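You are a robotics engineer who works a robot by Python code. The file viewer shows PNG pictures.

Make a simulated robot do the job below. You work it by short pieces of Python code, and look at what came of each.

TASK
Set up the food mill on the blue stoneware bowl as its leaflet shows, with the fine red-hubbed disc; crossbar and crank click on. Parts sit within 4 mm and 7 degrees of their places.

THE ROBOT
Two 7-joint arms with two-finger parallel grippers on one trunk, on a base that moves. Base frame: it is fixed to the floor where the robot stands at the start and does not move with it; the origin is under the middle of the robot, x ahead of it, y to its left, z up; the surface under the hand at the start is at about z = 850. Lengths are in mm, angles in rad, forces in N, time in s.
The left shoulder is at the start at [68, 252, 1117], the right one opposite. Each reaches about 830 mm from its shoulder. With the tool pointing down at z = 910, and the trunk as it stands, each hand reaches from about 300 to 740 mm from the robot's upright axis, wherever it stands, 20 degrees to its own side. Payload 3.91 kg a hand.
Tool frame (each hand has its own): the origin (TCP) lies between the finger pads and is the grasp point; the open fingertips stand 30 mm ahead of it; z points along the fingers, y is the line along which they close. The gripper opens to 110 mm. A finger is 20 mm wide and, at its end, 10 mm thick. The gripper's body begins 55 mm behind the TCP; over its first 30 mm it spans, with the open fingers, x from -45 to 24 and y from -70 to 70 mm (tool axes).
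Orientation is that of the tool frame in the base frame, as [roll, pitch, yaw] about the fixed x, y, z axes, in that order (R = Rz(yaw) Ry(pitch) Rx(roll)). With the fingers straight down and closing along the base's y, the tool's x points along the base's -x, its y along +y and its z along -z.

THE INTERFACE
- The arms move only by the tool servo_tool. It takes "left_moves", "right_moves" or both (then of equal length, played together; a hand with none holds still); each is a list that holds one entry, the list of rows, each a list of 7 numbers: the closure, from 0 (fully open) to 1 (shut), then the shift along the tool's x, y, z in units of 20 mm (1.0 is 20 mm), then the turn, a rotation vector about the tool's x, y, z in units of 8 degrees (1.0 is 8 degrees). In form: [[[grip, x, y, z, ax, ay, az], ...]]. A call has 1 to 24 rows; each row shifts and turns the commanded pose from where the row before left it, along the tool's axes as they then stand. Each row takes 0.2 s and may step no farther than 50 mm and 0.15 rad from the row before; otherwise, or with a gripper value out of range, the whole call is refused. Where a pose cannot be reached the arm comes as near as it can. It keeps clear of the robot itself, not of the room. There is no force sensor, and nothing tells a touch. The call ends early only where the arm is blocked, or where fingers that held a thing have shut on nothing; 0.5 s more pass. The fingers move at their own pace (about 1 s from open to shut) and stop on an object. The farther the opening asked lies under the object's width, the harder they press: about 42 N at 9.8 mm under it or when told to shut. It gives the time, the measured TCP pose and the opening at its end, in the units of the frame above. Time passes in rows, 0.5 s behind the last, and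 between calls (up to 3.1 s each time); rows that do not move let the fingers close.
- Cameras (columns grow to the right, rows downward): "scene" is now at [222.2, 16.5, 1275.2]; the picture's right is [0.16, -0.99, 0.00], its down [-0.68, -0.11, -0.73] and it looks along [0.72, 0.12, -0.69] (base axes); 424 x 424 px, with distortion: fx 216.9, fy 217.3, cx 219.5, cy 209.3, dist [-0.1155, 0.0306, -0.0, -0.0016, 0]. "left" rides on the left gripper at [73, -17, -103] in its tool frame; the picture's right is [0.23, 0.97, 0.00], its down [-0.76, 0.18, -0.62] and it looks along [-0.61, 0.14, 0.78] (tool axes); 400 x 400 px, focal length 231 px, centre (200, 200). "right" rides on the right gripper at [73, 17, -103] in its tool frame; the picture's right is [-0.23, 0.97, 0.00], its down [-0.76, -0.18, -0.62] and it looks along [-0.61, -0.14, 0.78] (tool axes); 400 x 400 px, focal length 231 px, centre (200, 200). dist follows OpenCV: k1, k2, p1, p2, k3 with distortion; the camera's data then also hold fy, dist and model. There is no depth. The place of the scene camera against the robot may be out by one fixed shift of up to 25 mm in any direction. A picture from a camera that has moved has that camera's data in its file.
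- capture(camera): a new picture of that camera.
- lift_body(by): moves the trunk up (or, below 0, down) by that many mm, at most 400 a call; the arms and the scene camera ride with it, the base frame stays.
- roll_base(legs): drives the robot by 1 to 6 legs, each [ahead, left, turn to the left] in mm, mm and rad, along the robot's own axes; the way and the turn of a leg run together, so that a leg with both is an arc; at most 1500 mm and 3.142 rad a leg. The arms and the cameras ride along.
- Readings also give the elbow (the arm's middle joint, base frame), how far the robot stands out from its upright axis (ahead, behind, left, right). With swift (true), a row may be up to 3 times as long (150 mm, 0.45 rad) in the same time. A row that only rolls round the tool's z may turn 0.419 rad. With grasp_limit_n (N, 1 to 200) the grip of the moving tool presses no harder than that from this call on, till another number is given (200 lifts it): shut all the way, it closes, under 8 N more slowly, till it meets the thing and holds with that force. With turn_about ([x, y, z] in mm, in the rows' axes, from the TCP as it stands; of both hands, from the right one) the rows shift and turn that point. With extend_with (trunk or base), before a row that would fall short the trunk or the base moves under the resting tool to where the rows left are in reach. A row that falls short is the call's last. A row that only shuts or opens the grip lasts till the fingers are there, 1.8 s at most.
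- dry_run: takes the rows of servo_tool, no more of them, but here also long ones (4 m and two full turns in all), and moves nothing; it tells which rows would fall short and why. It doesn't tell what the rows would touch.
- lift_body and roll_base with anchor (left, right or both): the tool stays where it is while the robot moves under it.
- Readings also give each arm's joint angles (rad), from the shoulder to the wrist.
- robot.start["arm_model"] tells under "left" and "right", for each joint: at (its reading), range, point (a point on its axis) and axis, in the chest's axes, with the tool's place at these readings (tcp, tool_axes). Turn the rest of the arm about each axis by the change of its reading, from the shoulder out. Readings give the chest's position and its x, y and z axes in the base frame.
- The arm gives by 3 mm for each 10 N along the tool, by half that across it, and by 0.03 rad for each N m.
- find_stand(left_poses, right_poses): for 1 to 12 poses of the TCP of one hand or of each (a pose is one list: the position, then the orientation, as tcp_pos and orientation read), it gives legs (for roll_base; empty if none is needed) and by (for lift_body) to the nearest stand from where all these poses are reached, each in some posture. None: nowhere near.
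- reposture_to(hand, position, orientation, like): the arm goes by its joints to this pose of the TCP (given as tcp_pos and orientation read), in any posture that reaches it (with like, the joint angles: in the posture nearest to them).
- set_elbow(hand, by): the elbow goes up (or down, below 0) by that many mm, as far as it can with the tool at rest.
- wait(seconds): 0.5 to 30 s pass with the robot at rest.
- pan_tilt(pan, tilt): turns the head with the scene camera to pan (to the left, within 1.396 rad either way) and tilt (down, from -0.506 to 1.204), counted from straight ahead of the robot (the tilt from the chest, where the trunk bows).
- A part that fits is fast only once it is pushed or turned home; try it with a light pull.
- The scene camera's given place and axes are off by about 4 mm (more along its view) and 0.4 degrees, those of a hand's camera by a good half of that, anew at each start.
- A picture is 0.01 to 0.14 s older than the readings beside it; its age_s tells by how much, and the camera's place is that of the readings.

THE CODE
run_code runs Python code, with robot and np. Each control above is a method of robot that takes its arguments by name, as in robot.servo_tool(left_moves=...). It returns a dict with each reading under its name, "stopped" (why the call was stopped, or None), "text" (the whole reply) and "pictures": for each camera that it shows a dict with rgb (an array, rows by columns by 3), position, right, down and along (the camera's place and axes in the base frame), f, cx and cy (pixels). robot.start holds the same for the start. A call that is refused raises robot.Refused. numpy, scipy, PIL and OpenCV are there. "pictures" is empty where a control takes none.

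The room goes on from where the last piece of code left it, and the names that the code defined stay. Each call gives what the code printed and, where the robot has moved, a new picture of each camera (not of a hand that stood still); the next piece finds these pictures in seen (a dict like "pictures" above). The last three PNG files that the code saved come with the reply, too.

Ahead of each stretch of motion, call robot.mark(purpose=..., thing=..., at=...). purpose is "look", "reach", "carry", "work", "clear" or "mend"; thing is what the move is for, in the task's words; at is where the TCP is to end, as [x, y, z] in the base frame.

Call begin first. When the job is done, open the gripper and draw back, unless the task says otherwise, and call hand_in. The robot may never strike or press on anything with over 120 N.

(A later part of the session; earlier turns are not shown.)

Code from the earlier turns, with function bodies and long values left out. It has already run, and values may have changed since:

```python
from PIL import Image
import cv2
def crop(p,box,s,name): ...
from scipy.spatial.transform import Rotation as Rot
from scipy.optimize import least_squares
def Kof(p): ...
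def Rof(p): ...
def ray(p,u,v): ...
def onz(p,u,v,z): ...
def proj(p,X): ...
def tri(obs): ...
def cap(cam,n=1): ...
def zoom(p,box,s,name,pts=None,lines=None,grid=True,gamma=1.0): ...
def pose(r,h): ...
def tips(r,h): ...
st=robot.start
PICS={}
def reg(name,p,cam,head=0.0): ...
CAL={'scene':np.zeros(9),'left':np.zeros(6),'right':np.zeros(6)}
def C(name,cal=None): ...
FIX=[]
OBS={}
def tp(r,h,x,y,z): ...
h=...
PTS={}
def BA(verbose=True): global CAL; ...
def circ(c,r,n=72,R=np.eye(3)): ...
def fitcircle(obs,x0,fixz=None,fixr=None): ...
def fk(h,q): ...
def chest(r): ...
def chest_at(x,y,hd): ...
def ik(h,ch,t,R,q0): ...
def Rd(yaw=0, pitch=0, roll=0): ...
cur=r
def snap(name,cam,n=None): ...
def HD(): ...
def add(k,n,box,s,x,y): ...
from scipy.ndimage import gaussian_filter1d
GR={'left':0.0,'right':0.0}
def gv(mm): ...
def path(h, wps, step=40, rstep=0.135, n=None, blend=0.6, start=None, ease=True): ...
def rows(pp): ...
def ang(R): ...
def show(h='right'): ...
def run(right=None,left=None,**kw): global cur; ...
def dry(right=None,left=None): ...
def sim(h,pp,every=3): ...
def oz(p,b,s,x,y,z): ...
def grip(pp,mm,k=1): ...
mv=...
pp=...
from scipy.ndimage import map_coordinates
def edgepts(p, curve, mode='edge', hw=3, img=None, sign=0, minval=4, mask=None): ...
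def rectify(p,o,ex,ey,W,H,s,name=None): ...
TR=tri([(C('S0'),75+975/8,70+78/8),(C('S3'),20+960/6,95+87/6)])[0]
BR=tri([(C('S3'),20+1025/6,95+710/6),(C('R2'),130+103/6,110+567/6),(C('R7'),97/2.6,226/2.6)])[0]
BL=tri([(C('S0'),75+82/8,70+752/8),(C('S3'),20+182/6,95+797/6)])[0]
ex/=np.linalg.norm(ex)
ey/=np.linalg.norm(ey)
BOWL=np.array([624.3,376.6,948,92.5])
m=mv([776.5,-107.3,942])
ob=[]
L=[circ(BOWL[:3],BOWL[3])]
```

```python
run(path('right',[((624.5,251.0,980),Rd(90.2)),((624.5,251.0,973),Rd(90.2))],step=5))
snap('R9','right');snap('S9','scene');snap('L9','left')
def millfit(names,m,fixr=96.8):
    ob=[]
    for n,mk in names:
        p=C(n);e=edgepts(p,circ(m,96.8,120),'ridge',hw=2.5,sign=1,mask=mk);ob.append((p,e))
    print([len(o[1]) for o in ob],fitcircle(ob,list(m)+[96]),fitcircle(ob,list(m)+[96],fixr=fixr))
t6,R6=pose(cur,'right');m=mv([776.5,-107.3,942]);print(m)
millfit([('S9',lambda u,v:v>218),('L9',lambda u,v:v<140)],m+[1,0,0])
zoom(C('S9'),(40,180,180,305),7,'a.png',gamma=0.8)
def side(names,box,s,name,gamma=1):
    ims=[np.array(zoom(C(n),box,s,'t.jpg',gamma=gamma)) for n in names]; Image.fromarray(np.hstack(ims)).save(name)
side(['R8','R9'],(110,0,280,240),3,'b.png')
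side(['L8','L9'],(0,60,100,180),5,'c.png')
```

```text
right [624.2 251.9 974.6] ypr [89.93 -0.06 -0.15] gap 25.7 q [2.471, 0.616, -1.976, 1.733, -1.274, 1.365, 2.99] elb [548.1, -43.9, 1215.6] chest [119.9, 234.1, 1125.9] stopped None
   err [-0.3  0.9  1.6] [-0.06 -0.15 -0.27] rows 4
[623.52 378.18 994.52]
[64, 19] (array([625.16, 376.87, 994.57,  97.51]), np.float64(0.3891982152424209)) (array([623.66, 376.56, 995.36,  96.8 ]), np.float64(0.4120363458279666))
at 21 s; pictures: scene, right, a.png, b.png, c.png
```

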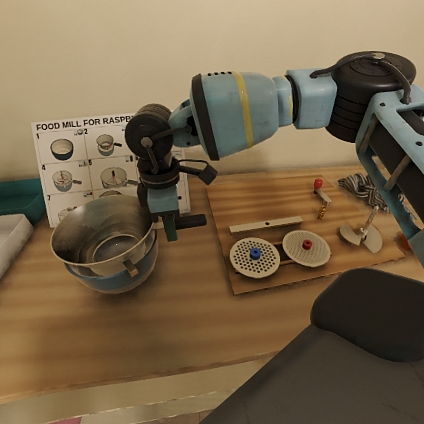

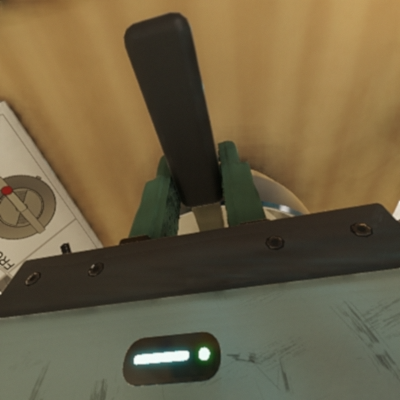

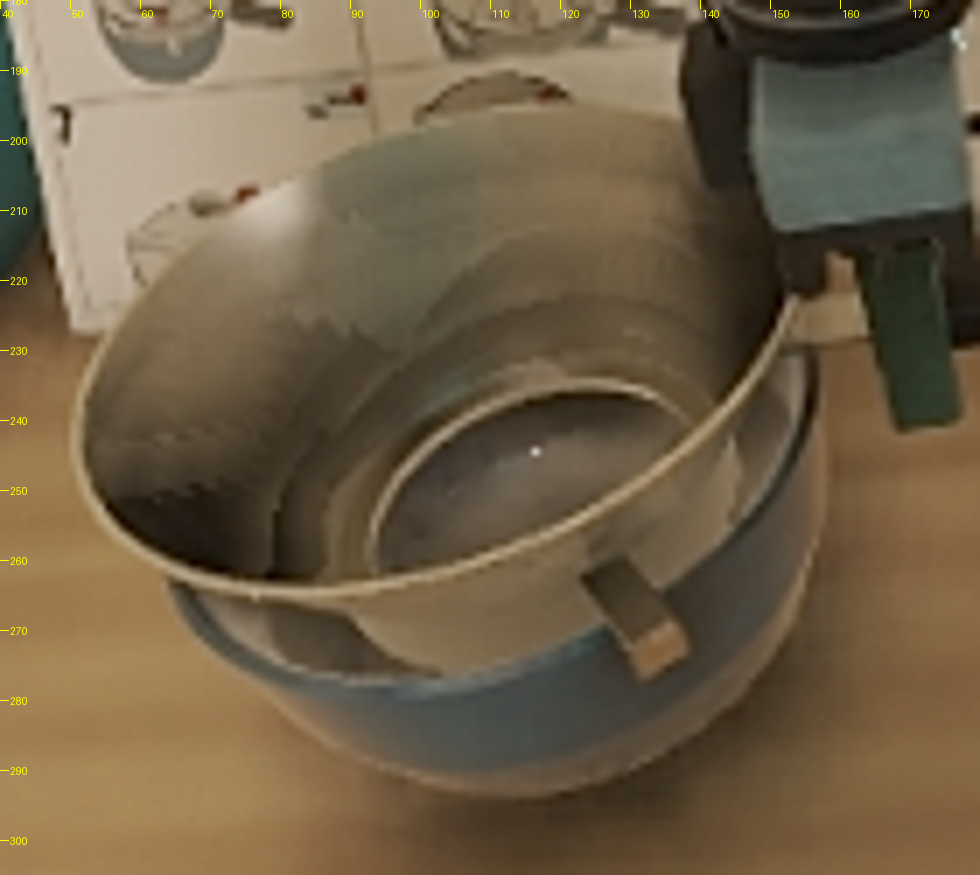

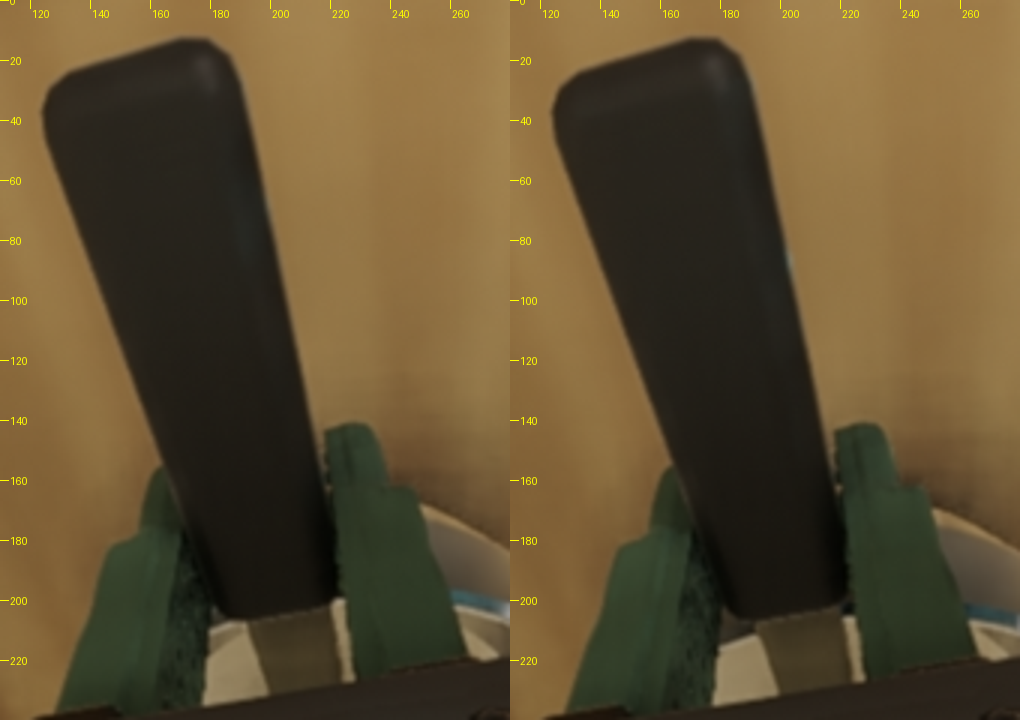

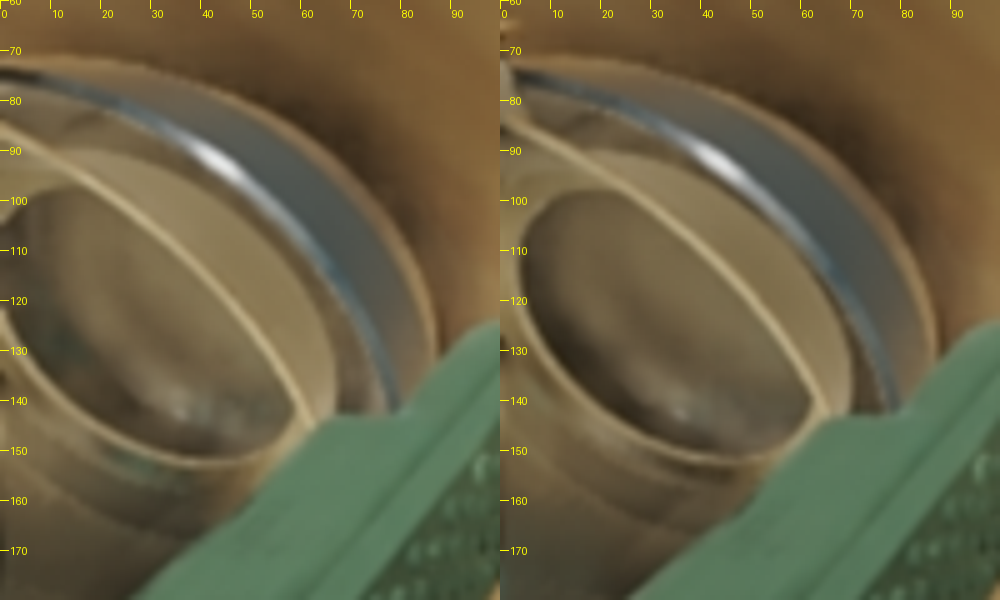

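```python
robot.mark(purpose='clear',thing='food mill body',at=[620,235,1035])
t,R=pose(cur,'right')
pp=[(t,R,GR['right']),(t,R,gv(50))]; GR['right']=gv(50)
pp+=path('right',[(t+[0,-3,35],None),((621,232,1040),Rd(97))],step=30)[1:]
run(pp)
snap('R10','right')
robot.mark(purpose='reach',thing='fine red-hubbed disc',at=[579,-63.6,901])
pp=path('right',[((592,20,1020),Rd(160)),((579,-63.6,950),Rd(180),44)],blend=1.2)
run(pp)
snap('R11','right');snap('S11','scene');snap('L11','left')
millfit([('S11',lambda u,v:v>218),('L11',lambda u,v:v<140)],m+[1,0,0])
zoom(C('S11'),(40,180,215,305),6,'a.png',gamma=0.8)
zoom(C('R11'),(0,0,400,280),2.6,'b.png',pts=np.array(list(PTS.values())))
zoom(C('R10'),(0,0,400,280),2.6,'c.png',lines=[circ(BOWL[:3],BOWL[3]),circ([624,376.6,995],96.8)])
```

```text
right [ 621.2  231.4 1039.4] ypr [97.15  0.46  0.03] gap 49.8 q [2.562, 0.677, -1.901, 1.737, -1.196, 1.499, 2.827] elb [534.7, -66.6, 1238.0] chest [119.7, 234.1, 1125.9] stopped None
   err [ 0.2 -0.6 -0.6] [0.45 0.09 0.15] rows 5
right [578.  -64.6 950.5] ypr [180.    -0.17   0.21] gap 44.0 q [2.539, 1.632, -1.941, 2.173, -1.541, 1.67, 0.946] elb [373.0, -296.0, 1109.3] chest [119.9, 235.7, 1125.3] stopped None
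   err [-1.  -1.   0.5] [-0.21 -0.17 -0.  ] rows 13
[66, 19] (array([626.19, 376.57, 993.55,  97.8 ]), np.float64(0.4080931533521563)) (array([624.11, 376.12, 994.65,  96.8 ]), np.float64(0.44873932378588083))
at 25 s; pictures: scene, right, a.png, b.png, c.png
```

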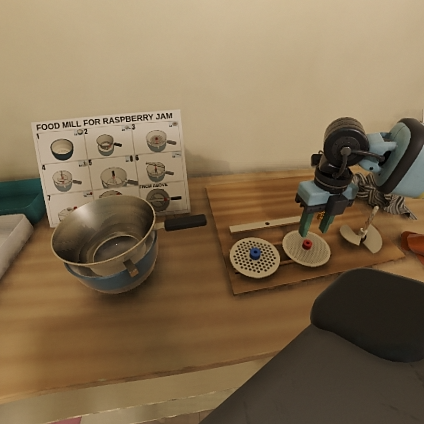

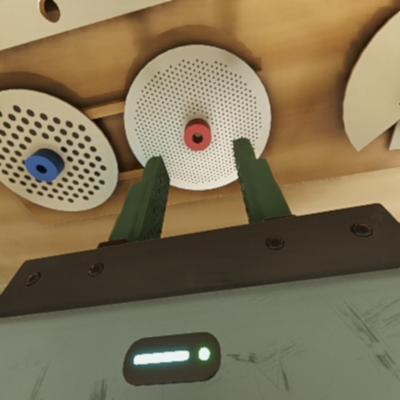

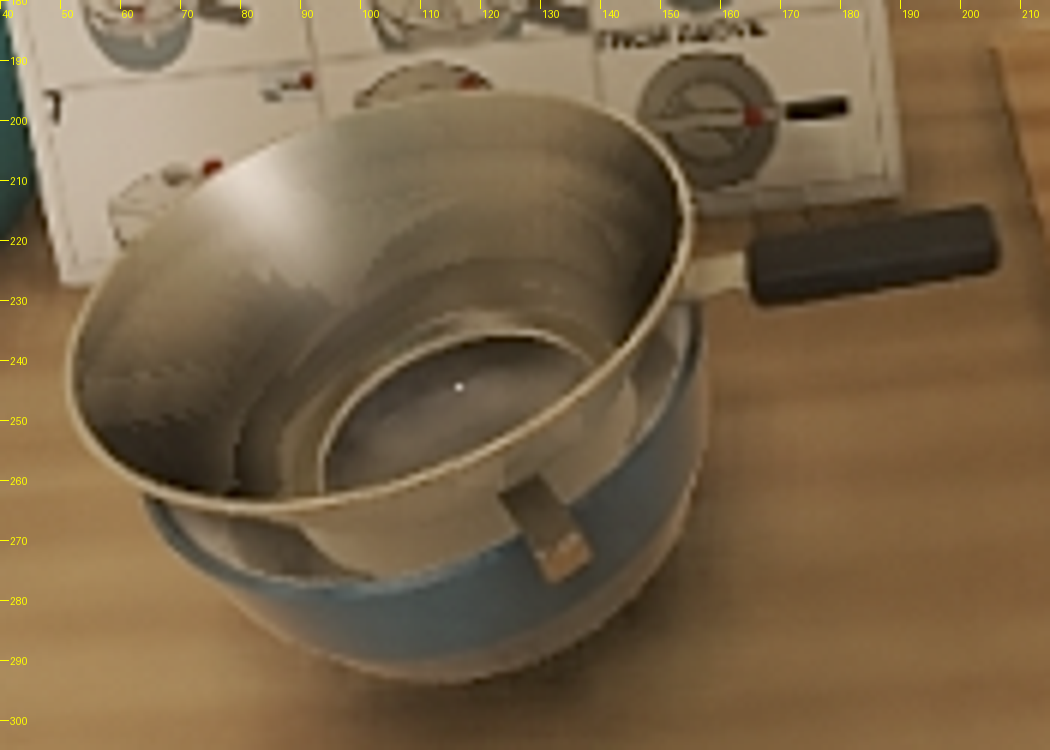

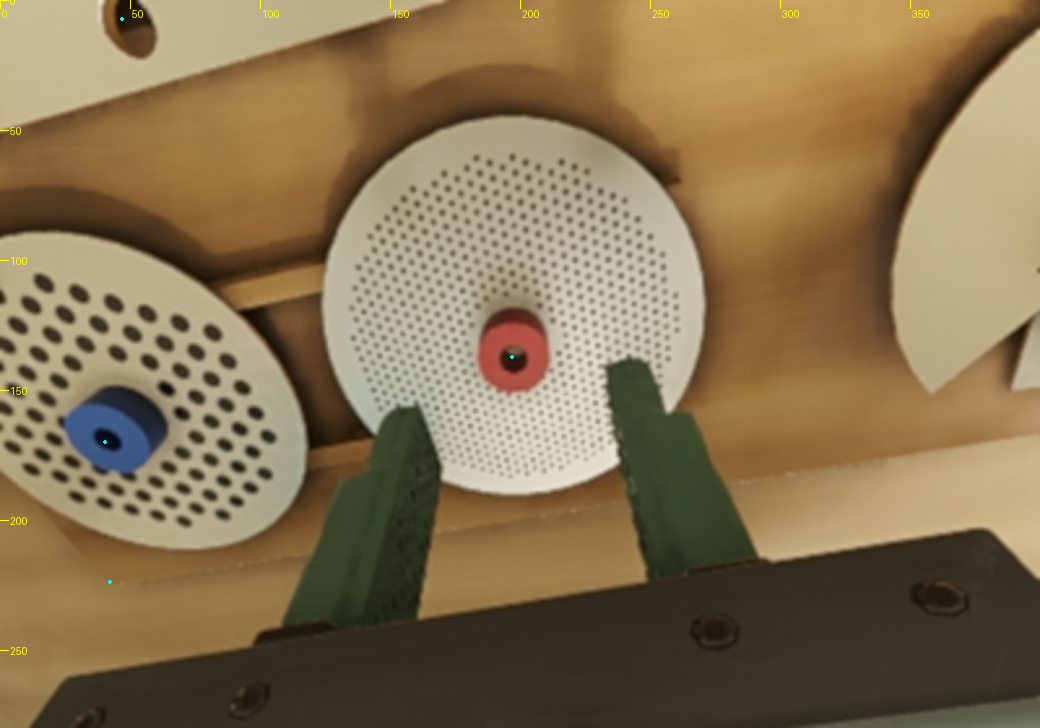

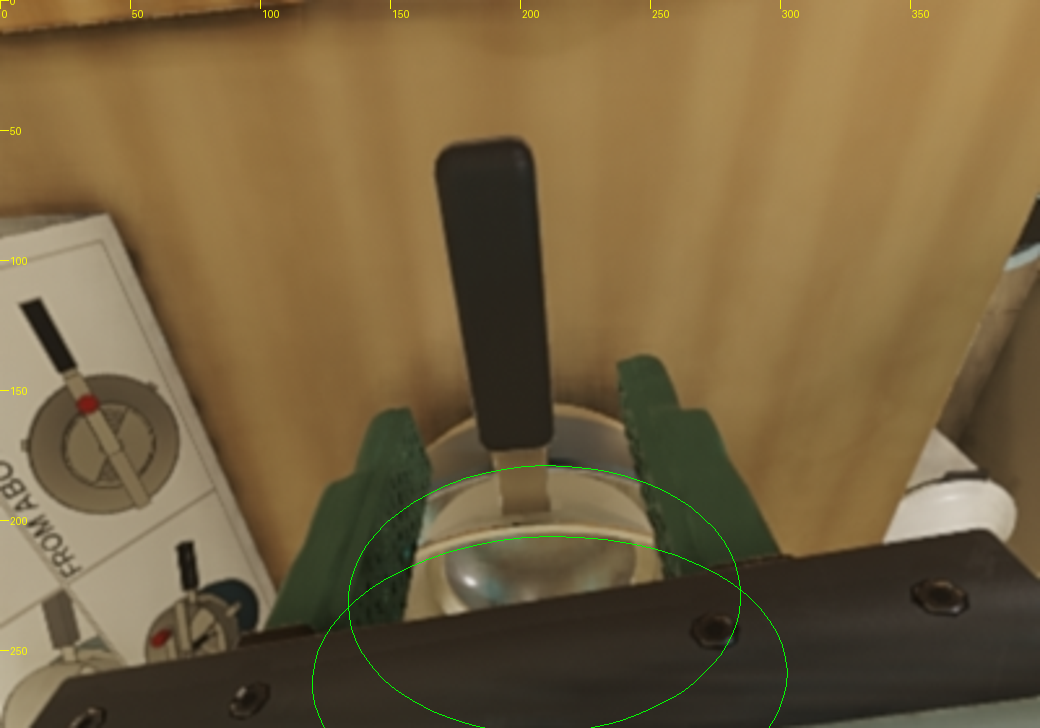

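```python
for n in ['R2','R3','R4','R5','R6','R7','R8','R9','R10','R11']:
    s=PICS[n]['st'];t,R=pose(s,'right');p=PICS[n]
    print(n,s['left_tcp_pos'],s['left_orientation'],s['robot x, y, heading'],R.T@(p['position']-t),np.round(R.T@p['along'],4).tolist())
for n in ['S2','S3','S4','S5','S6','S7','S8','S9','S11']: print(n,PICS[n]['position'],PICS[n]['along'].tolist())
# static check of the cameras
def shift(a,b,box):
    A=PICS[a]['rgb'].astype('f').mean(2)[box[1]:box[3],box[0]:box[2]];B=PICS[b]['rgb'].astype('f').mean(2)[box[1]:box[3],box[0]:box[2]]
    return cv2.findTransformECC(A,B,np.eye(2,3,dtype='f'),cv2.MOTION_TRANSLATION,(3,100,1e-6),None,3)[1][:,2]
print([shift('L7',n,(150,0,400,160)) for n in('L2','L8','L9','L11')])
print([shift('S3',n,(30,120,100,165)) for n in('S4','S5','S6','S7','S8','S9','S11')])
zoom(C('R11'),(170,105,230,165),14,'a.png')
```

```text
R2 [378.9, 573.1, 1225.1] [-3.14, 0.0, -2.745] [72.0, 217.9, 0.394] [  72.64   15.56 -101.85] [-0.6066, -0.1416, 0.7823]
R3 [379.0, 573.0, 1225.1] [-3.14, 0.0, -2.745] [72.0, 217.9, 0.394] [  73.04   18.87 -100.79] [-0.6073, -0.1435, 0.7814]
R4 [378.9, 573.1, 1225.1] [-3.14, 0.0, -2.745] [72.0, 217.9, 0.394] [  73.32   17.8  -102.74] [-0.6059, -0.1418, 0.7828]
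R5 [378.8, 573.0, 1225.1] [-3.14, 0.0, -2.745] [72.0, 217.9, 0.394] [  73.44   17.83 -102.11] [-0.6066, -0.1422, 0.7821]
R6 [379.2, 572.8, 1225.0] [-3.14, 0.0, -2.745] [72.0, 217.9, 0.394] [  73.72   16.26 -101.16] [-0.6071, -0.1391, 0.7823]
R7 [379.2, 573.2, 1225.0] [-3.14, 0.0, -2.745] [72.0, 217.9, 0.394] [  73.23   17.12 -102.88] [-0.6067, -0.1416, 0.7821]
R8 [379.1, 573.1, 1225.0] [-3.14, 0.0, -2.745] [72.0, 217.9, 0.394] [  74.01   17.67 -102.19] [-0.6056, -0.1426, 0.7829]
R9 [379.1, 573.2, 1225.0] [-3.14, 0.0, -2.745] [72.0, 217.9, 0.394] [  74.32   17.15 -101.07] [-0.6082, -0.1414, 0.7812]
R10 [378.9, 573.3, 1224.9] [-3.14, 0.0, -2.745] [72.0, 217.9, 0.396] [  74.44   17.16 -102.29] [-0.6057, -0.1418, 0.7829]
R11 [378.8, 573.1, 1225.1] [-3.14, 0.0, -2.745] [72.0, 217.9, 0.396] [  72.71   17.77 -102.12] [-0.6069, -0.1431, 0.7818]
S2 [ 289.7  239.2 1283.1] [0.7578, -0.17, -0.6299]
S3 [ 289.8  239.2 1282.9] [0.7578, -0.1702, -0.6299]
S4 [ 289.8  239.2 1282.9] [0.7578, -0.1702, -0.6299]
S5 [ 289.7  239.2 1282.9] [0.7579, -0.1701, -0.6298]
S6 [ 290.   238.9 1283.1] [0.7577, -0.17, -0.6301]
S7 [ 290.2  239.4 1282.5] [0.7577, -0.1702, -0.6301]
S8 [ 290.1  239.3 1282.6] [0.7577, -0.1702, -0.63]
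S9 [ 290.1  239.4 1282.6] [0.7577, -0.1702, -0.63]
S11 [ 289.9  239.3 1282.5] [0.7579, -0.1701, -0.6299]
[array([-0.09,  0.04], dtype=float32), array([ 0.02, -0.  ], dtype=float32), array([-0.03,  0.02], dtype=float32), array([-0.02,  0.11], dtype=float32)]
[array([0.02, 0.  ], dtype=float32), array([0.05, 0.01], dtype=float32), array([-0.05,  0.08], dtype=float32), array([-0.07, -0.17], dtype=float32), array([-0.06, -0.15], dtype=float32), array([-0.03, -0.16], dtype=float32), array([-0.02, -0.13], dtype=float32)]
at 25 s; pictures: a.png
```

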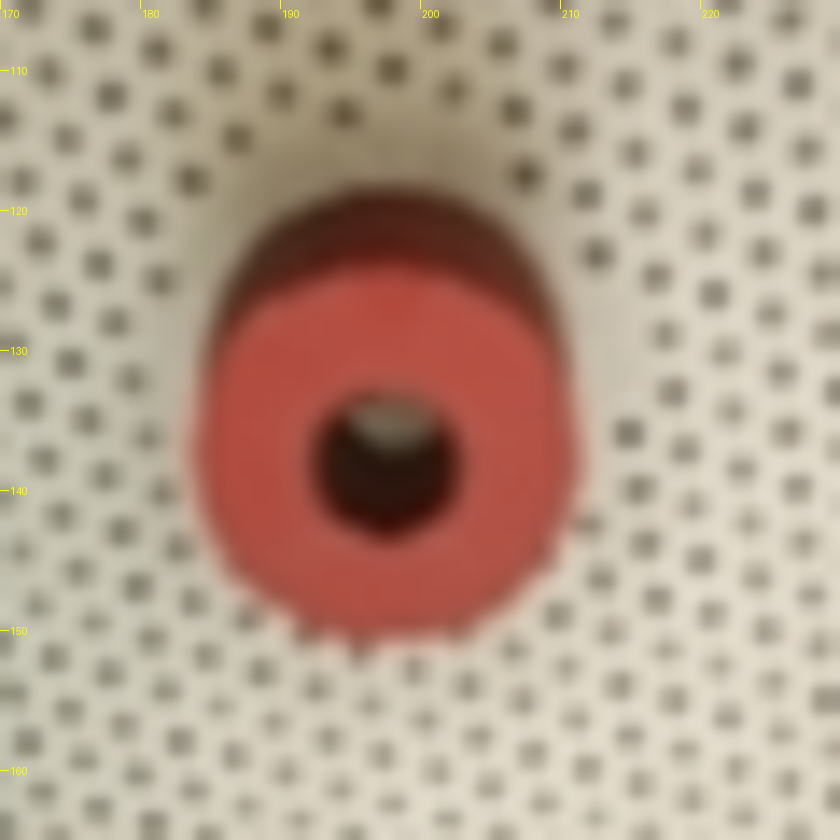

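```python
t,R=pose(cur,'right')
print(cur['pictures'].keys())
for p in [cur['pictures'].get('right'),seen.get('right'),PICS['R11']]+[robot.capture(camera='right')['pictures']['right'] for i in range(3)]:
    if p: print(p['position'],R.T@(p['position']-t),np.round(R.T@p['along'],4).tolist(),p['age_s'])
for n in ['R3','R4','R5','R6','R7','R8','R9','R10']:
    s=PICS[n]['st'];t,R=pose(s,'right');p=s['pictures'].get('right')
    if p: print(n,R.T@(p['position']-t),np.round(R.T@Rof(p),4).tolist())
print(robot.capture(camera='right').keys())
```

```text
dict_keys([])
[ 650.4  -82.  1052.9] [  72.71   17.77 -102.12] [-0.6069, -0.1431, 0.7818] 0.038
[ 650.4  -82.  1052.9] [  72.71   17.77 -102.12] [-0.6069, -0.1431, 0.7818] 0.038
[ 650.4  -82.  1052.9] [  72.71   17.77 -102.12] [-0.6069, -0.1431, 0.7818] 0.038
[ 650.4  -82.  1052.9] [  72.71   17.77 -102.12] [-0.6069, -0.1431, 0.7818] 0.038
[ 650.4  -82.  1052.9] [  72.71   17.77 -102.12] [-0.6069, -0.1431, 0.7818] 0.038
dict_keys(['stopped', 'text', 'taken', 'pictures'])
at 25 s; pictures: none, as the robot has not moved
```

```python
DEL={}
def C(name,cal=None,dl=None):
    p=dict(PICS[name]); c=(cal or CAL)[p['cam']].copy()
    d=(DEL if dl is None else dl).get(name)
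    if d is not None: c[:6]+=d
    U,_,Vt=np.linalg.svd(Rof(p)); R=U@Vt
    pos=np.array(p['position'])+R@c[:3]
    if p['cam']=='scene': pos=pos+c[6:9]
    R=R@Rot.from_rotvec(np.radians(c[3:6])).as_matrix()
    p['position']=pos;p['right'],p['down'],p['along']=R.T
    return p
CIR={}  # name -> dict(x=[cx,cy,cz,r],obs=[(pic,pts)])
SAME=[] # pairs sharing x,y
def nrm(p,pts):
    K,d=Kof(p); q=cv2.undistortPointsIter(np.array(pts,float).reshape(-1,1,2),K,d,None,None,(3,100,1e-9))[:,0]; return np.c_[q,np.ones(len(q))]
def cres(p,q,x):
    R=Rof(p);o=p['position']
    def g(q):
        r=q@R.T;X=o+r*((x[2]-o[2])/r[:,2])[:,None];return np.linalg.norm(X[:,:2]-x[:2],axis=1)-x[3]
    e=1/p['f'];g0=g(q);return g0/np.hypot(g(q+[e,0,0])-g0,g(q+[0,e,0])-g0)
def addc(k,n,pts,x0=None):
    c=CIR.setdefault(k,dict(x=None if x0 is None else np.array(x0,float),obs=[]));c['obs']=[o for o in c['obs'] if o[0]!=n]+[(n,nrm(PICS[n],pts))]
def BA(verbose=None):
    global CAL,DEL
    names=[k for k in OBS if len(OBS[k])>1];cn=list(CIR)
    used=sorted(set([o[0] for k in names for o in OBS[k]]+[o[0] for o in FIX]+[o[0] for k in cn for o in CIR[k]['obs']]))
    hp=[n for n in used if PICS[n]['cam']!='scene']
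    X0=[tri([(C(n),u,v) for n,u,v in OBS[k]])[0] for k in names]
    Q={k:[(n,nrm(PICS[n],[(u,v)])[0]) for n,u,v in OBS[k]] for k in names}
    FQ=[(n,nrm(PICS[n],[(u,v)])[0],X,s) for n,u,v,X,s in FIX]
    a=21+6*len(hp);b=a+3*len(names)
    def un(x): return {'scene':x[:9],'left':x[9:15],'right':x[15:21]},dict(zip(hp,x[21:a].reshape(-1,6))),x[a:b].reshape(-1,3),x[b:].reshape(-1,4)
    def pr(p,X,q):
        c=(X-p['position'])@Rof(p);return (c[:2]/c[2]-q[:2])*p['f']
    def f(x):
        cal,dl,X,Y=un(x); cs={n:C(n,cal,dl) for n in used}
        r=[cal['scene']/[3,3,5,.4,.4,.4,15,15,15],cal['left']/[1.5,1.5,2.5,.2,.2,.2],cal['right']/[1.5,1.5,2.5,.2,.2,.2]]
        r+=[d/[.45,.45,.45,.08,.08,.08] for d in dl.values()]
        for n,q,Xf,s in FQ: r.append(pr(cs[n],Xf,q)/s)
        for k,Xk in zip(names,X):
            for n,q in Q[k]: r.append(pr(cs[n],Xk,q)/0.35)
        for k,y in zip(cn,Y):
            for n,q in CIR[k]['obs']: r.append(cres(cs[n],q,y)/(0.35*max(1,np.sqrt(len(q)/6))))
        A={**dict(zip(names,X)),**dict(zip(cn,Y))}
        for k1,k2 in SAME: r.append((A[k1][:2]-A[k2][:2])/0.15)
        return np.concatenate(r)
    s=least_squares(f,np.concatenate([CAL['scene'],CAL['left'],CAL['right']]+[DEL.get(n,np.zeros(6)) for n in hp]+[np.ravel(X0)]+[CIR[k]['x'] for k in cn]),loss='soft_l1',f_scale=2,x_scale='jac',max_nfev=12)
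    CAL,DEL,X,Y=un(s.x)
    for k,Xk in zip(names,X):
        PTS[k]=Xk
        if verbose is None or k in verbose: print(k,Xk,[(n,np.round(proj(C(n),Xk)[0]-[u,v],1).tolist()) for n,u,v in OBS[k]])
    for k,y in zip(cn,Y):
        CIR[k]['x']=y
        if verbose is None or k in verbose: print(k,y,[(n,len(q),round(cres(C(n),q,y).mean(),2).item(),round(cres(C(n),q,y).std(),2).item()) for n,q in CIR[k]['obs']])
    print(CAL,round(s.cost,1))
add('redhub','R11',(170,105),14,386,466);add('bluehub','R11',(0,0),2.6,108,439)
for n,mk in [('R11',lambda u,v:v<135 or 172<u<236),('R3',lambda u,v:u<60 or v<220),('R0',None),('S3',None),('S1',None),('L0',None)]:
    p=C(n);addc('disc0',n,edgepts(p,circ([579,-63.6,868],59,72),hw=4 if n[0]=='R' else 2.5,sign=-1,img=p['rgb'][...,2].astype(float),mask=mk),[579,-63.6,868,59])
p=C('R11');red=p['rgb'][...,0].astype(float)-p['rgb'][...,1]
e=edgepts(p,circ([579,-64,882],10.5,48),hw=3,sign=-1,img=red)
e2=edgepts(p,circ([579,-64,882],4,48),hw=2,sign=1,img=red)
SAME.append(('disc0','redhub'))
import time;t0=time.time();BA();print(time.time()-t0,DEL)
print(fitcircle([(C('R11'),e)],[579,-64,882,10],fixz=PTS['redhub'][2]),fitcircle([(C('R11'),e2)],[579,-64,882,4],fixz=PTS['redhub'][2]))
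x=PTS['redhub'];d=CIR['disc0']['x']
zoom(C('R11'),(115,35,280,200),6,'a.png',lines=[circ(x,11),circ(d[:3],11),circ(d[:3],d[3])])
```

```text
redhub [578.34 -63.64 881.57] [('S0', [0.2, 0.3]), ('R0', [0.1, 0.3]), ('L0', [0.2, 0.3]), ('S2', [0.1, 0.3]), ('S1', [0.1, 0.1]), ('R3', [0.1, 0.1]), ('R11', [-0.0, 0.1])]
barhole [673.66   4.22 874.86] [('S0', [-0.1, -0.2]), ('R0', [0.0, 0.4]), ('S2', [0.2, 0.0]), ('S1', [-0.1, 0.0]), ('R2', [0.0, -0.6]), ('R3', [0.1, -0.0])]
shafttop [ 576.82 -230.91  965.11] [('S0', [-0.2, -0.0]), ('R0', [0.0, -0.0]), ('S1', [0.2, 0.0])]
bR [ 494.18 -316.68  854.18] [('S0', [0.1, 0.0]), ('R0', [0.1, 0.0])]
bL [504.82 142.64 854.67] [('S0', [-0.3, -0.1]), ('R0', [-0.1, -0.2]), ('L0', [0.1, 0.1]), ('S2', [0.5, 0.0]), ('R2', [0.0, 0.2])]
barLnear [663.53 108.41 874.75] [('S0', [-0.2, 0.6]), ('L0', [-0.1, 0.3]), ('S2', [0.1, -0.1]), ('R2', [-0.3, -0.2]), ('S1', [-0.3, -0.0]), ('R3', [0.0, -0.1])]
barLfar [686.35 107.87 874.66] [('S0', [0.0, -0.0]), ('L0', [-0.1, -0.1]), ('S2', [-0.3, -0.1]), ('R2', [0.2, -0.1]), ('S1', [0.3, -0.1]), ('R3', [-0.0, 0.0])]
barRnear [ 661.16 -100.46  875.18] [('S0', [0.2, 0.0]), ('L0', [0.1, -0.0]), ('R0', [0.1, 0.0])]
bluehub [582.04  71.54 881.97] [('S2', [-0.1, 0.0]), ('S1', [0.2, 0.1]), ('R2', [0.1, 0.4]), ('S0', [0.2, 0.1]), ('R11', [0.0, 0.2])]
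hEnd [814.5  132.43 915.27] [('S2', [-0.0, 0.3]), ('S1', [0.0, 0.0]), ('S0', [0.1, -0.4])]
hIn [809.62  46.61 915.58] [('S2', [-0.1, -0.0]), ('S1', [-0.0, -0.2]), ('S0', [0.0, 0.3])]
disc0 [578.34 -63.64 867.64  59.63] [('R11', 52, -0.02, 0.14), ('R3', 43, 0.11, 0.29), ('R0', 73, 0.18, 0.16), ('S3', 73, -0.11, 0.23), ('S1', 73, -0.13, 0.11), ('L0', 67, 0.07, 0.35)]
{'scene': array([ -0.59,   2.89,  -2.8 ,  -0.08,  -0.15,   0.14,  -3.41, -18.25,  -8.08]), 'left': array([ 0.23,  0.82,  1.29, -0.13,  0.06,  0.17]), 'right': array([-0.2 ,  0.21,  0.84,  0.05,  0.14, -0.06])} 29.6
0.5788969993591309 {'L0': array([ 0.02,  0.07,  0.04, -0.02,  0.01,  0.03]), 'R0': array([ 0.06, -0.06,  0.12,  0.01,  0.02, -0.02]), 'R11': array([-0.04, -0.06, -0.15,  0.02,  0.  , -0.03]), 'R2': array([ 0.12, -0.04,  0.2 ,  0.  ,  0.04,  0.04]), 'R3': array([-0.16,  0.18, -0.14, -0.02, -0.04, -0.01])}
(array([578.81, -63.77, 881.57,  10.95]), np.float64(0.2239124687810755)) (array([578.45, -63.7 , 881.57,   3.97]), np.float64(0.08025002348696146))
at 25 s; pictures: a.png
```

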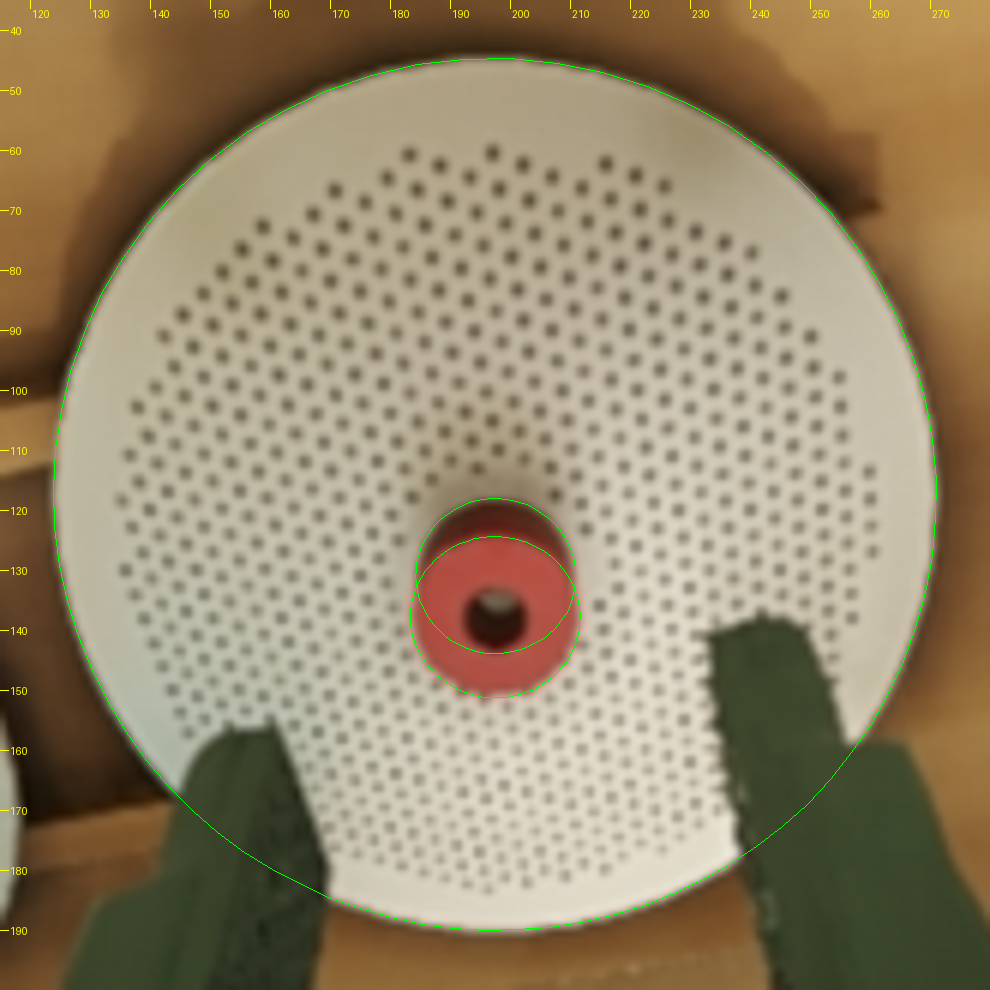

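```python
names=['R0','R2','R3','R4','R5','R6','R7','R8','R9','R10','R11'];PICS['R0']['st']=st
REL=np.mean([pose(PICS[n]['st'],'right')[1].T@(PICS[n]['position']-pose(PICS[n]['st'],'right')[0]) for n in names],0)
RELR=Rot.from_matrix([pose(PICS[n]['st'],'right')[1].T@Rof(PICS[n]) for n in names]).mean().as_matrix();print(REL)
def tcp_of(n,corr=True):
    p=C(n,{k:v*0 for k,v in CAL.items()},None if corr else {});R=Rof(p)@RELR.T;return p['position']-R@REL,R
def mix(poses,w):
    w=np.array(w,float)/sum(w);return sum(a*p[0] for a,p in zip(w,poses)),Rot.from_matrix([p[1] for p in poses]).mean(w).as_matrix()
EST={'right':mix([pose(cur,'right'),tcp_of('R11')],[1,1.5]),'left':pose(cur,'left')}
_path=path
def path(h,wps,**k):
    k.setdefault('start',EST[h]);return _path(h,wps,**k)
_run=run
def run(right=None,left=None,gain=0.35,**kw):
    _run(right,left,**kw)
    if right is not None:
        reg('tmp',cap('right',1),'right');c=tcp_of('tmp');print('   cam err',c[0]-right[-1][0],np.degrees(Rot.from_matrix(c[1]@right[-1][1].T).as_rotvec()))
        if cur['stopped']: gain=1
        EST['right']=mix([right[-1][:2],pose(cur,'right'),c],[1-gain+1e-9,gain*.4,gain*.6])
    if left is not None: EST['left']=pose(cur,'left')
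def hold(h,mm,k=1): return grip([EST[h]+(GR[h],)],mm,k)
robot.mark(purpose='reach',thing='fine red-hubbed disc',at=[578.3,-63.6,900])
run(grip(path('right',[((578.3,-63.6,900),Rd(180),34)],step=20),0))
snap('R12','right');snap('S12','scene');g12=EST['right']
zoom(C('R12'),(80,30,320,250),4.2,'a.png',lines=[circ(x,11),circ(d[:3],11),circ(d[:3],d[3])])
```

```text
[  73.43   17.31 -101.94]
right [579.2 -63.4 902.3] ypr [179.89  -0.06   0.09] gap 20.3 q [2.431, 1.628, -2.002, 2.169, -1.63, 1.525, 0.948] elb [373.5, -295.1, 1105.9] chest [119.9, 235.7, 1125.3] stopped None
   err [0.9 0.2 2.3] [-0.09 -0.06 -0.11] rows 5
   cam err [-0.37  0.41  0.72] [-0.1  -0.16 -0.22]
at 27 s; pictures: scene, right, a.png
```

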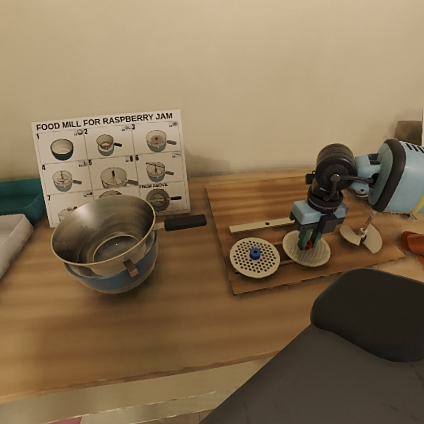

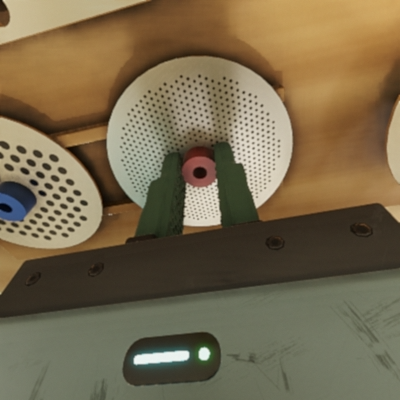

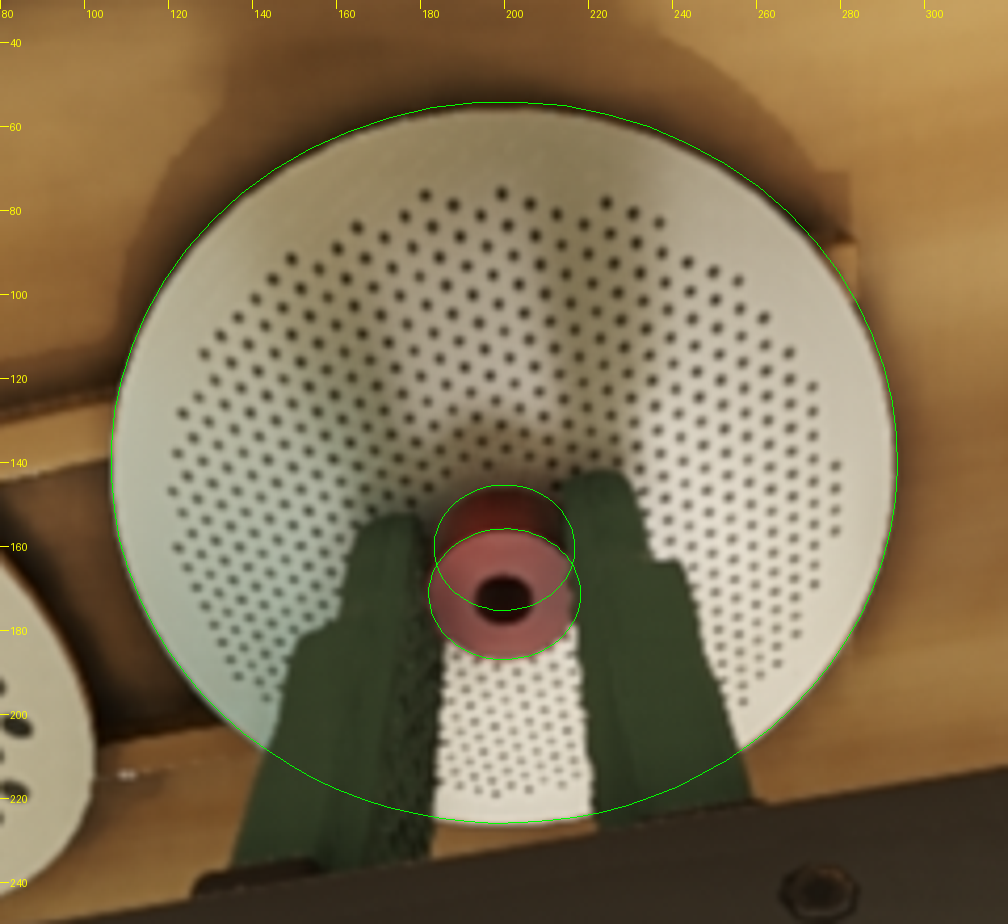

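```python
robot.mark(purpose='carry',thing='fine red-hubbed disc',at=[624,376,948])
pp=path('right',[((578.3,-60,950),Rd(180)),((598,120,1050),Rd(215)),((624,376,1042),Rd(270))],blend=1.0)
dry(pp);run(pp)
snap('R13','right');snap('S13','scene');snap('L13','left')
L=[circ([624.5,376.3,994.5],97)]
zoom(C('R13'),(0,0,400,280),2.6,'a.png',lines=L)
zoom(C('S11'),(40,180,180,305),7,'b.png',gamma=0.8,lines=L+[circ([624.5,376.3,913],53)])
zoom(C('L11'),(0,60,100,180),8,'c.png',lines=L+[circ([624.5,376.3,913],53)])
```

```text
every row is in reach
right [ 625.   375.5 1040.3] ypr [-89.99   0.29  -0.21] gap 20.2 q [2.388, 0.258, -1.724, 1.281, -1.253, 1.597, -0.169] elb [545.6, 79.9, 1214.5] chest [120.0, 235.7, 1125.3] stopped None
   err [ 1.  -0.5 -1.7] [-0.29  0.21  0.01] rows 16
   cam err [ 0.46 -1.68 -1.07] [-0.15  0.25 -0.06]
at 31 s; pictures: scene, right, a.png, b.png, c.png
```

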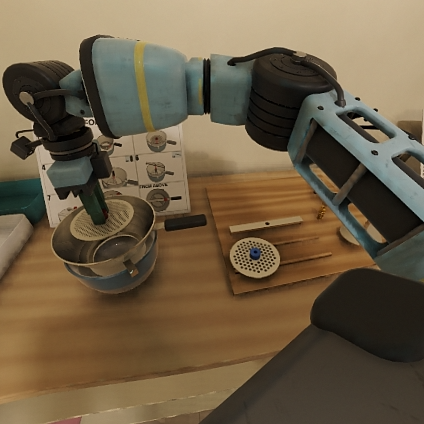

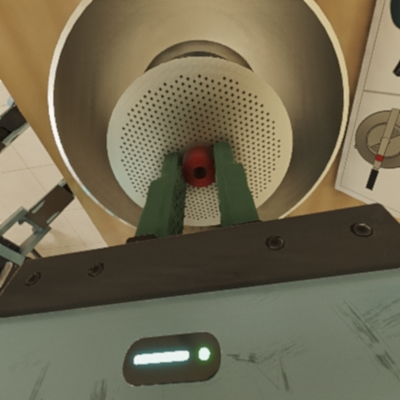

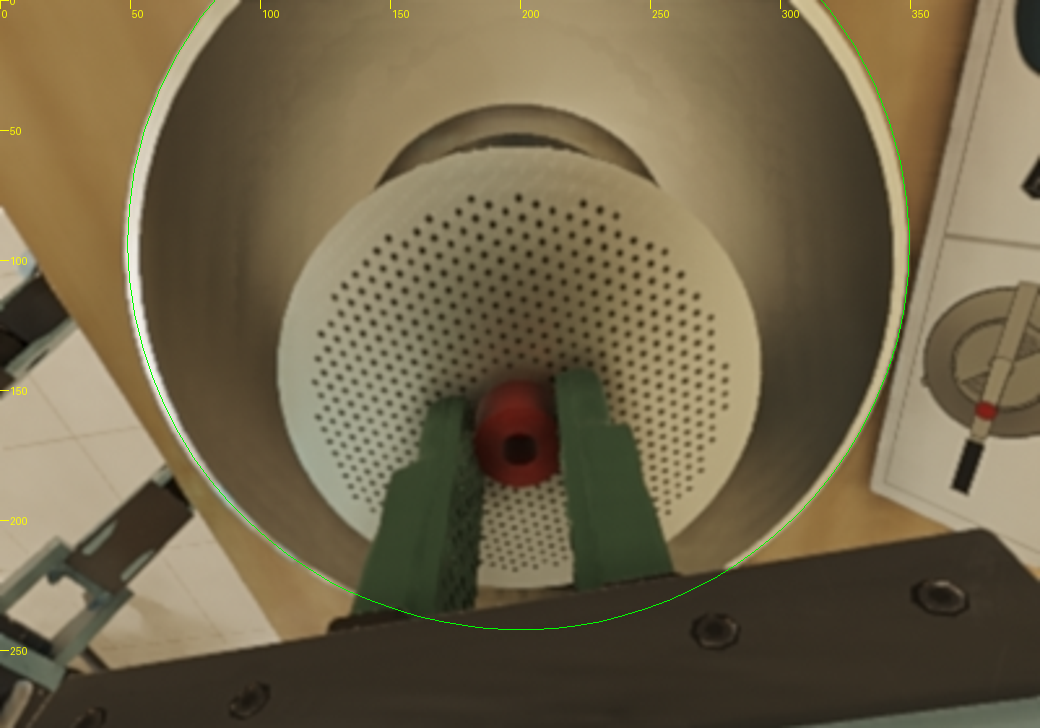

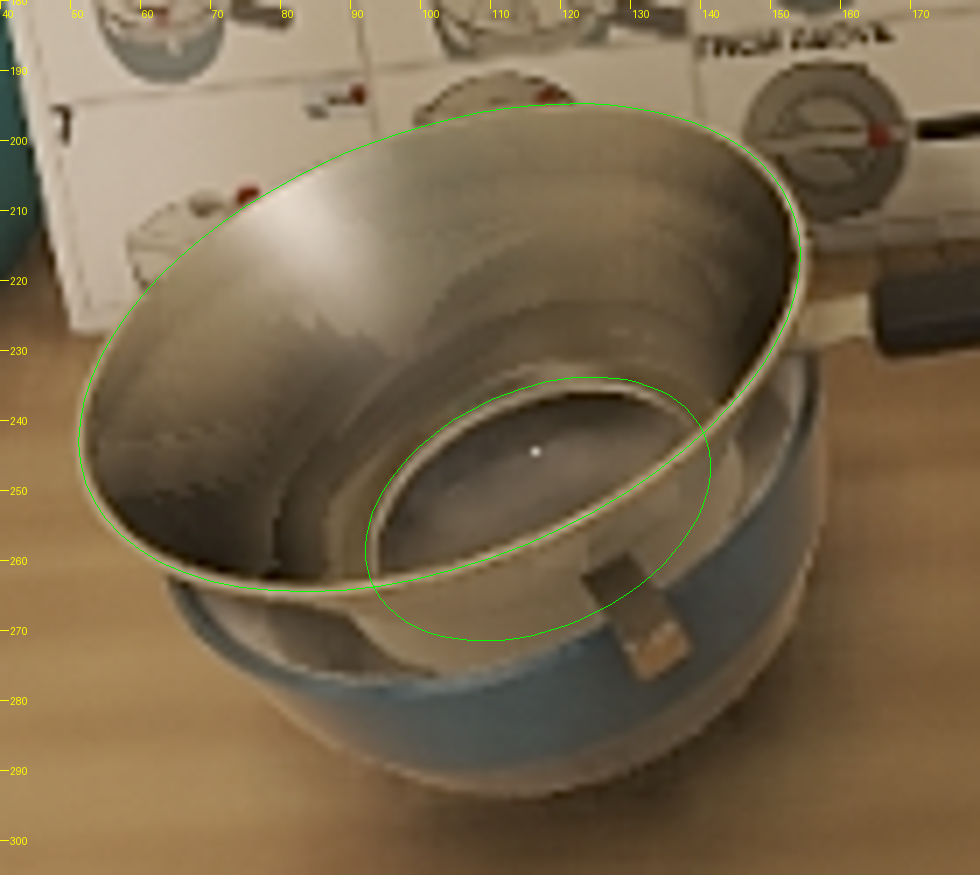

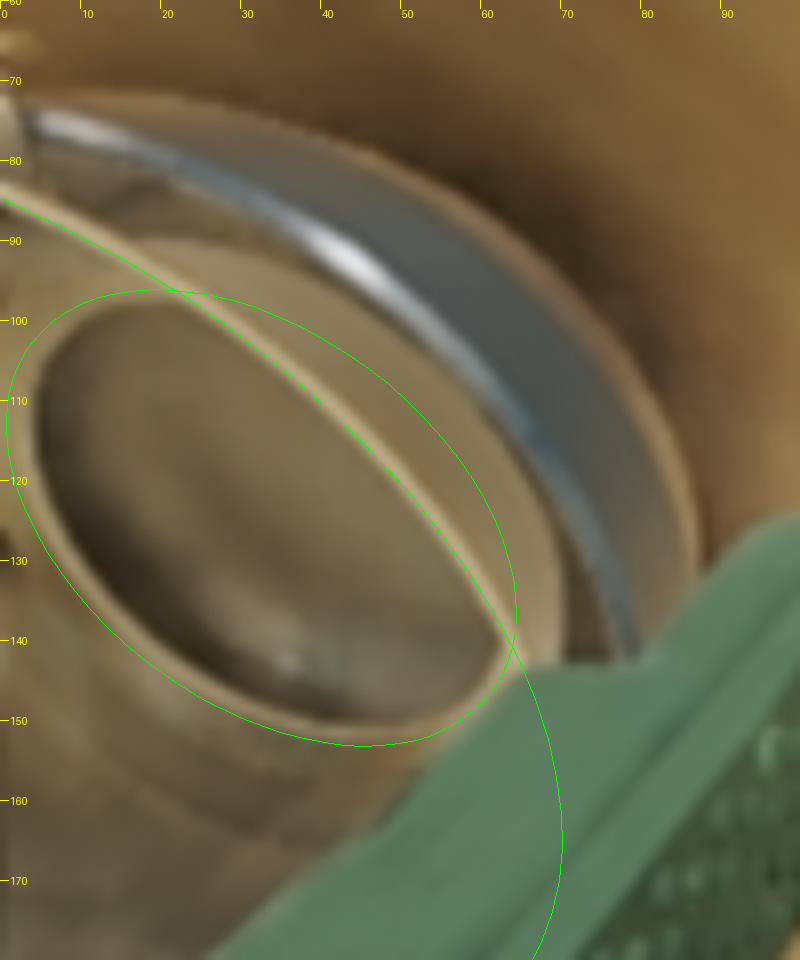

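```python
m=[624.5,376.3,994.5]
for n,mk in [('S11',lambda u,v:v>218),('L11',lambda u,v:v<140),('R10',lambda u,v:165<u<248 and v<225)]:
    p=C(n);addc('rim',n,edgepts(p,circ(m,97 if n!='R10' else 99,120),'ridge',hw=3,sign=1,mask=mk),m+[97])
p=C('R13');mk=lambda u,v:v<210 and v>5
I=p['rgb'][...,2].astype(float)
ei=edgepts(p,circ(m,94,120),hw=3,sign=1,mask=mk,img=I);eo=edgepts(p,circ(m,97.5,120),hw=3,sign=-1,mask=mk,img=I)
print(fitcircle([(p,ei)],m+[94],fixz=994.5),fitcircle([(p,eo)],m+[97],fixz=994.5))
mid=[(a+eo[np.argmin(np.linalg.norm(eo-a,axis=1))])/2 for a in ei if np.min(np.linalg.norm(eo-a,axis=1))<8]
addc('rim','R13',mid)
for n,mk in [('S11',lambda u,v:v<256 and u<136 and (v<242 or u<108)),('L11',lambda u,v:(u<16 or v>143 or (u<30 and v>125))),('R13',lambda u,v:v<55)]:
    p=C(n);addc('hole',n,edgepts(p,circ([624.5,376.3,908],52,120),hw=3,sign=1,mask=mk),[624.5,376.3,908,52])
BA(['rim','hole']);print(DEL)
x=CIR['rim']['x'];h=CIR['hole']['x']
zoom(C('R13'),(120,20,280,100),6,'a.png',lines=[circ(h[:3],h[3]),circ([h[0],h[1],918],61.5)])
```

```text
(array([623.82, 375.69, 994.5 ,  94.43]), np.float64(0.12092089529896714)) (array([623.67, 375.28, 994.5 ,  97.57]), np.float64(0.14403645526052164))
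Traceback (most recent call last):
  File "code30", line 12, in <module>
    p=C(n);addc('hole',n,edgepts(p,circ([624.5,376.3,908],52,120),hw=3,sign=1,mask=mk),[624.5,376.3,908,52])
           ~~~~^^^^^^^^^^^^^^^^^^^^^^^^^^^^^^^^^^^^^^^^^^^^^^^^^^^^^^^^^^^^^^^^^^^^^^^^^^^^^^^^^^^^^^^^^^^^^
  File "code27", line 23, in addc
    c=CIR.setdefault(k,dict(x=None if x0 is None else np.array(x0,float),obs=[]));c['obs']=[o for o in c['obs'] if o[0]!=n]+[(n,nrm(PICS[n],pts))]
                                                                                                                                ~~~^^^^^^^^^^^^^
  File "code27", line 16, in nrm
    K,d=Kof(p); q=cv2.undistortPointsIter(np.array(pts,float).reshape(-1,1,2),K,d,None,None,(3,100,1e-9))[:,0]; return np.c_[q,np.ones(len(q))]
                  ~~~~~~~~~~~~~~~~~~~~~~~^^^^^^^^^^^^^^^^^^^^^^^^^^^^^^^^^^^^^^^^^^^^^^^^^^^^^^^^^^^^^^^^
cv2.error: OpenCV(4.12.0) /io/opencv/modules/calib3d/src/undistort.dispatch.cpp:347: error: (-215:Assertion failed) CV_IS_MAT(_src) && CV_IS_MAT(_dst) && (_src->rows == 1 || _src->cols == 1) && (_dst->rows == 1 || _dst->cols == 1) && _src->cols + _src->rows - 1 == _dst->rows + _dst->cols - 1 && (CV_MAT_TYPE(_src->type) == CV_32FC2 || CV_MAT_TYPE(_src->type) == CV_64FC2) && (CV_MAT_TYPE(_dst->type) == CV_32FC2 || CV_MAT_TYPE(_dst->type) == CV_64FC2) in function 'cvUndistortPointsInternal'
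at 31 s; pictures: none, as the robot has not moved
```

```python
CIR.pop('hole',None)
addc('hole','S11',np.array([(378,545),(392,500),(440,448),(510,408),(590,393),(650,402),(690,425)])/7+[40,180],[624.5,376.3,908,50])
addc('hole','L11',np.array([(140,303),(75,335),(36,410),(50,510),(110,610),(200,682),(290,717),(370,727),(450,708),(495,660)])/8+[0,60])
addc('hole','R13',np.array([(470,141),(515,133),(560,139)])/2.6)
BA(['rim','hole']);print(DEL)
x=CIR['rim']['x'];h=CIR['hole']['x']
zoom(C('R13'),(120,20,280,100),6,'a.png',lines=[circ(h[:3],h[3]),circ([h[0],h[1],918],61.5)])
```

```text
rim [624.08 375.11 994.96  97.06] [('S11', 67, 0.11, 0.61), ('L11', 19, 0.08, 0.09), ('R10', 14, 0.02, 0.12), ('R13', 58, -0.03, 0.13)]
hole [624.76 375.69 910.09  50.12] [('S11', 7, -0.04, 0.31), ('L11', 10, 0.03, 0.4), ('R13', 3, 0.06, 0.26)]
{'scene': array([ -0.69,   2.71,  -3.64,   0.16,  -0.09,   0.06,  -3.56, -18.27,  -9.72]), 'left': array([-0.63,  2.03, -0.03, -0.08,  0.11,  0.2 ]), 'right': array([ 0.1 ,  1.19, -0.66,  0.02,  0.13, -0.09])} 49.4
{'L0': array([ 0.01,  0.15,  0.04, -0.04,  0.01,  0.01]), 'L11': array([-0.07, -0.  , -0.04,  0.03,  0.01,  0.02]), 'R0': array([-0.01, -0.06,  0.32, -0.  , -0.  , -0.02]), 'R10': array([ 0.15,  0.18, -0.01, -0.02,  0.02, -0.01]), 'R11': array([-0.08, -0.12, -0.07,  0.02,  0.01, -0.03]), 'R13': array([ 0.11, -0.07, -0.42,  0.01,  0.02,  0.01]), 'R2': array([ 0.02, -0.09,  0.17,  0.02,  0.02,  0.03]), 'R3': array([-0.18,  0.27, -0.03, -0.03, -0.04,  0.  ])}
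at 31 s; pictures: a.png
```

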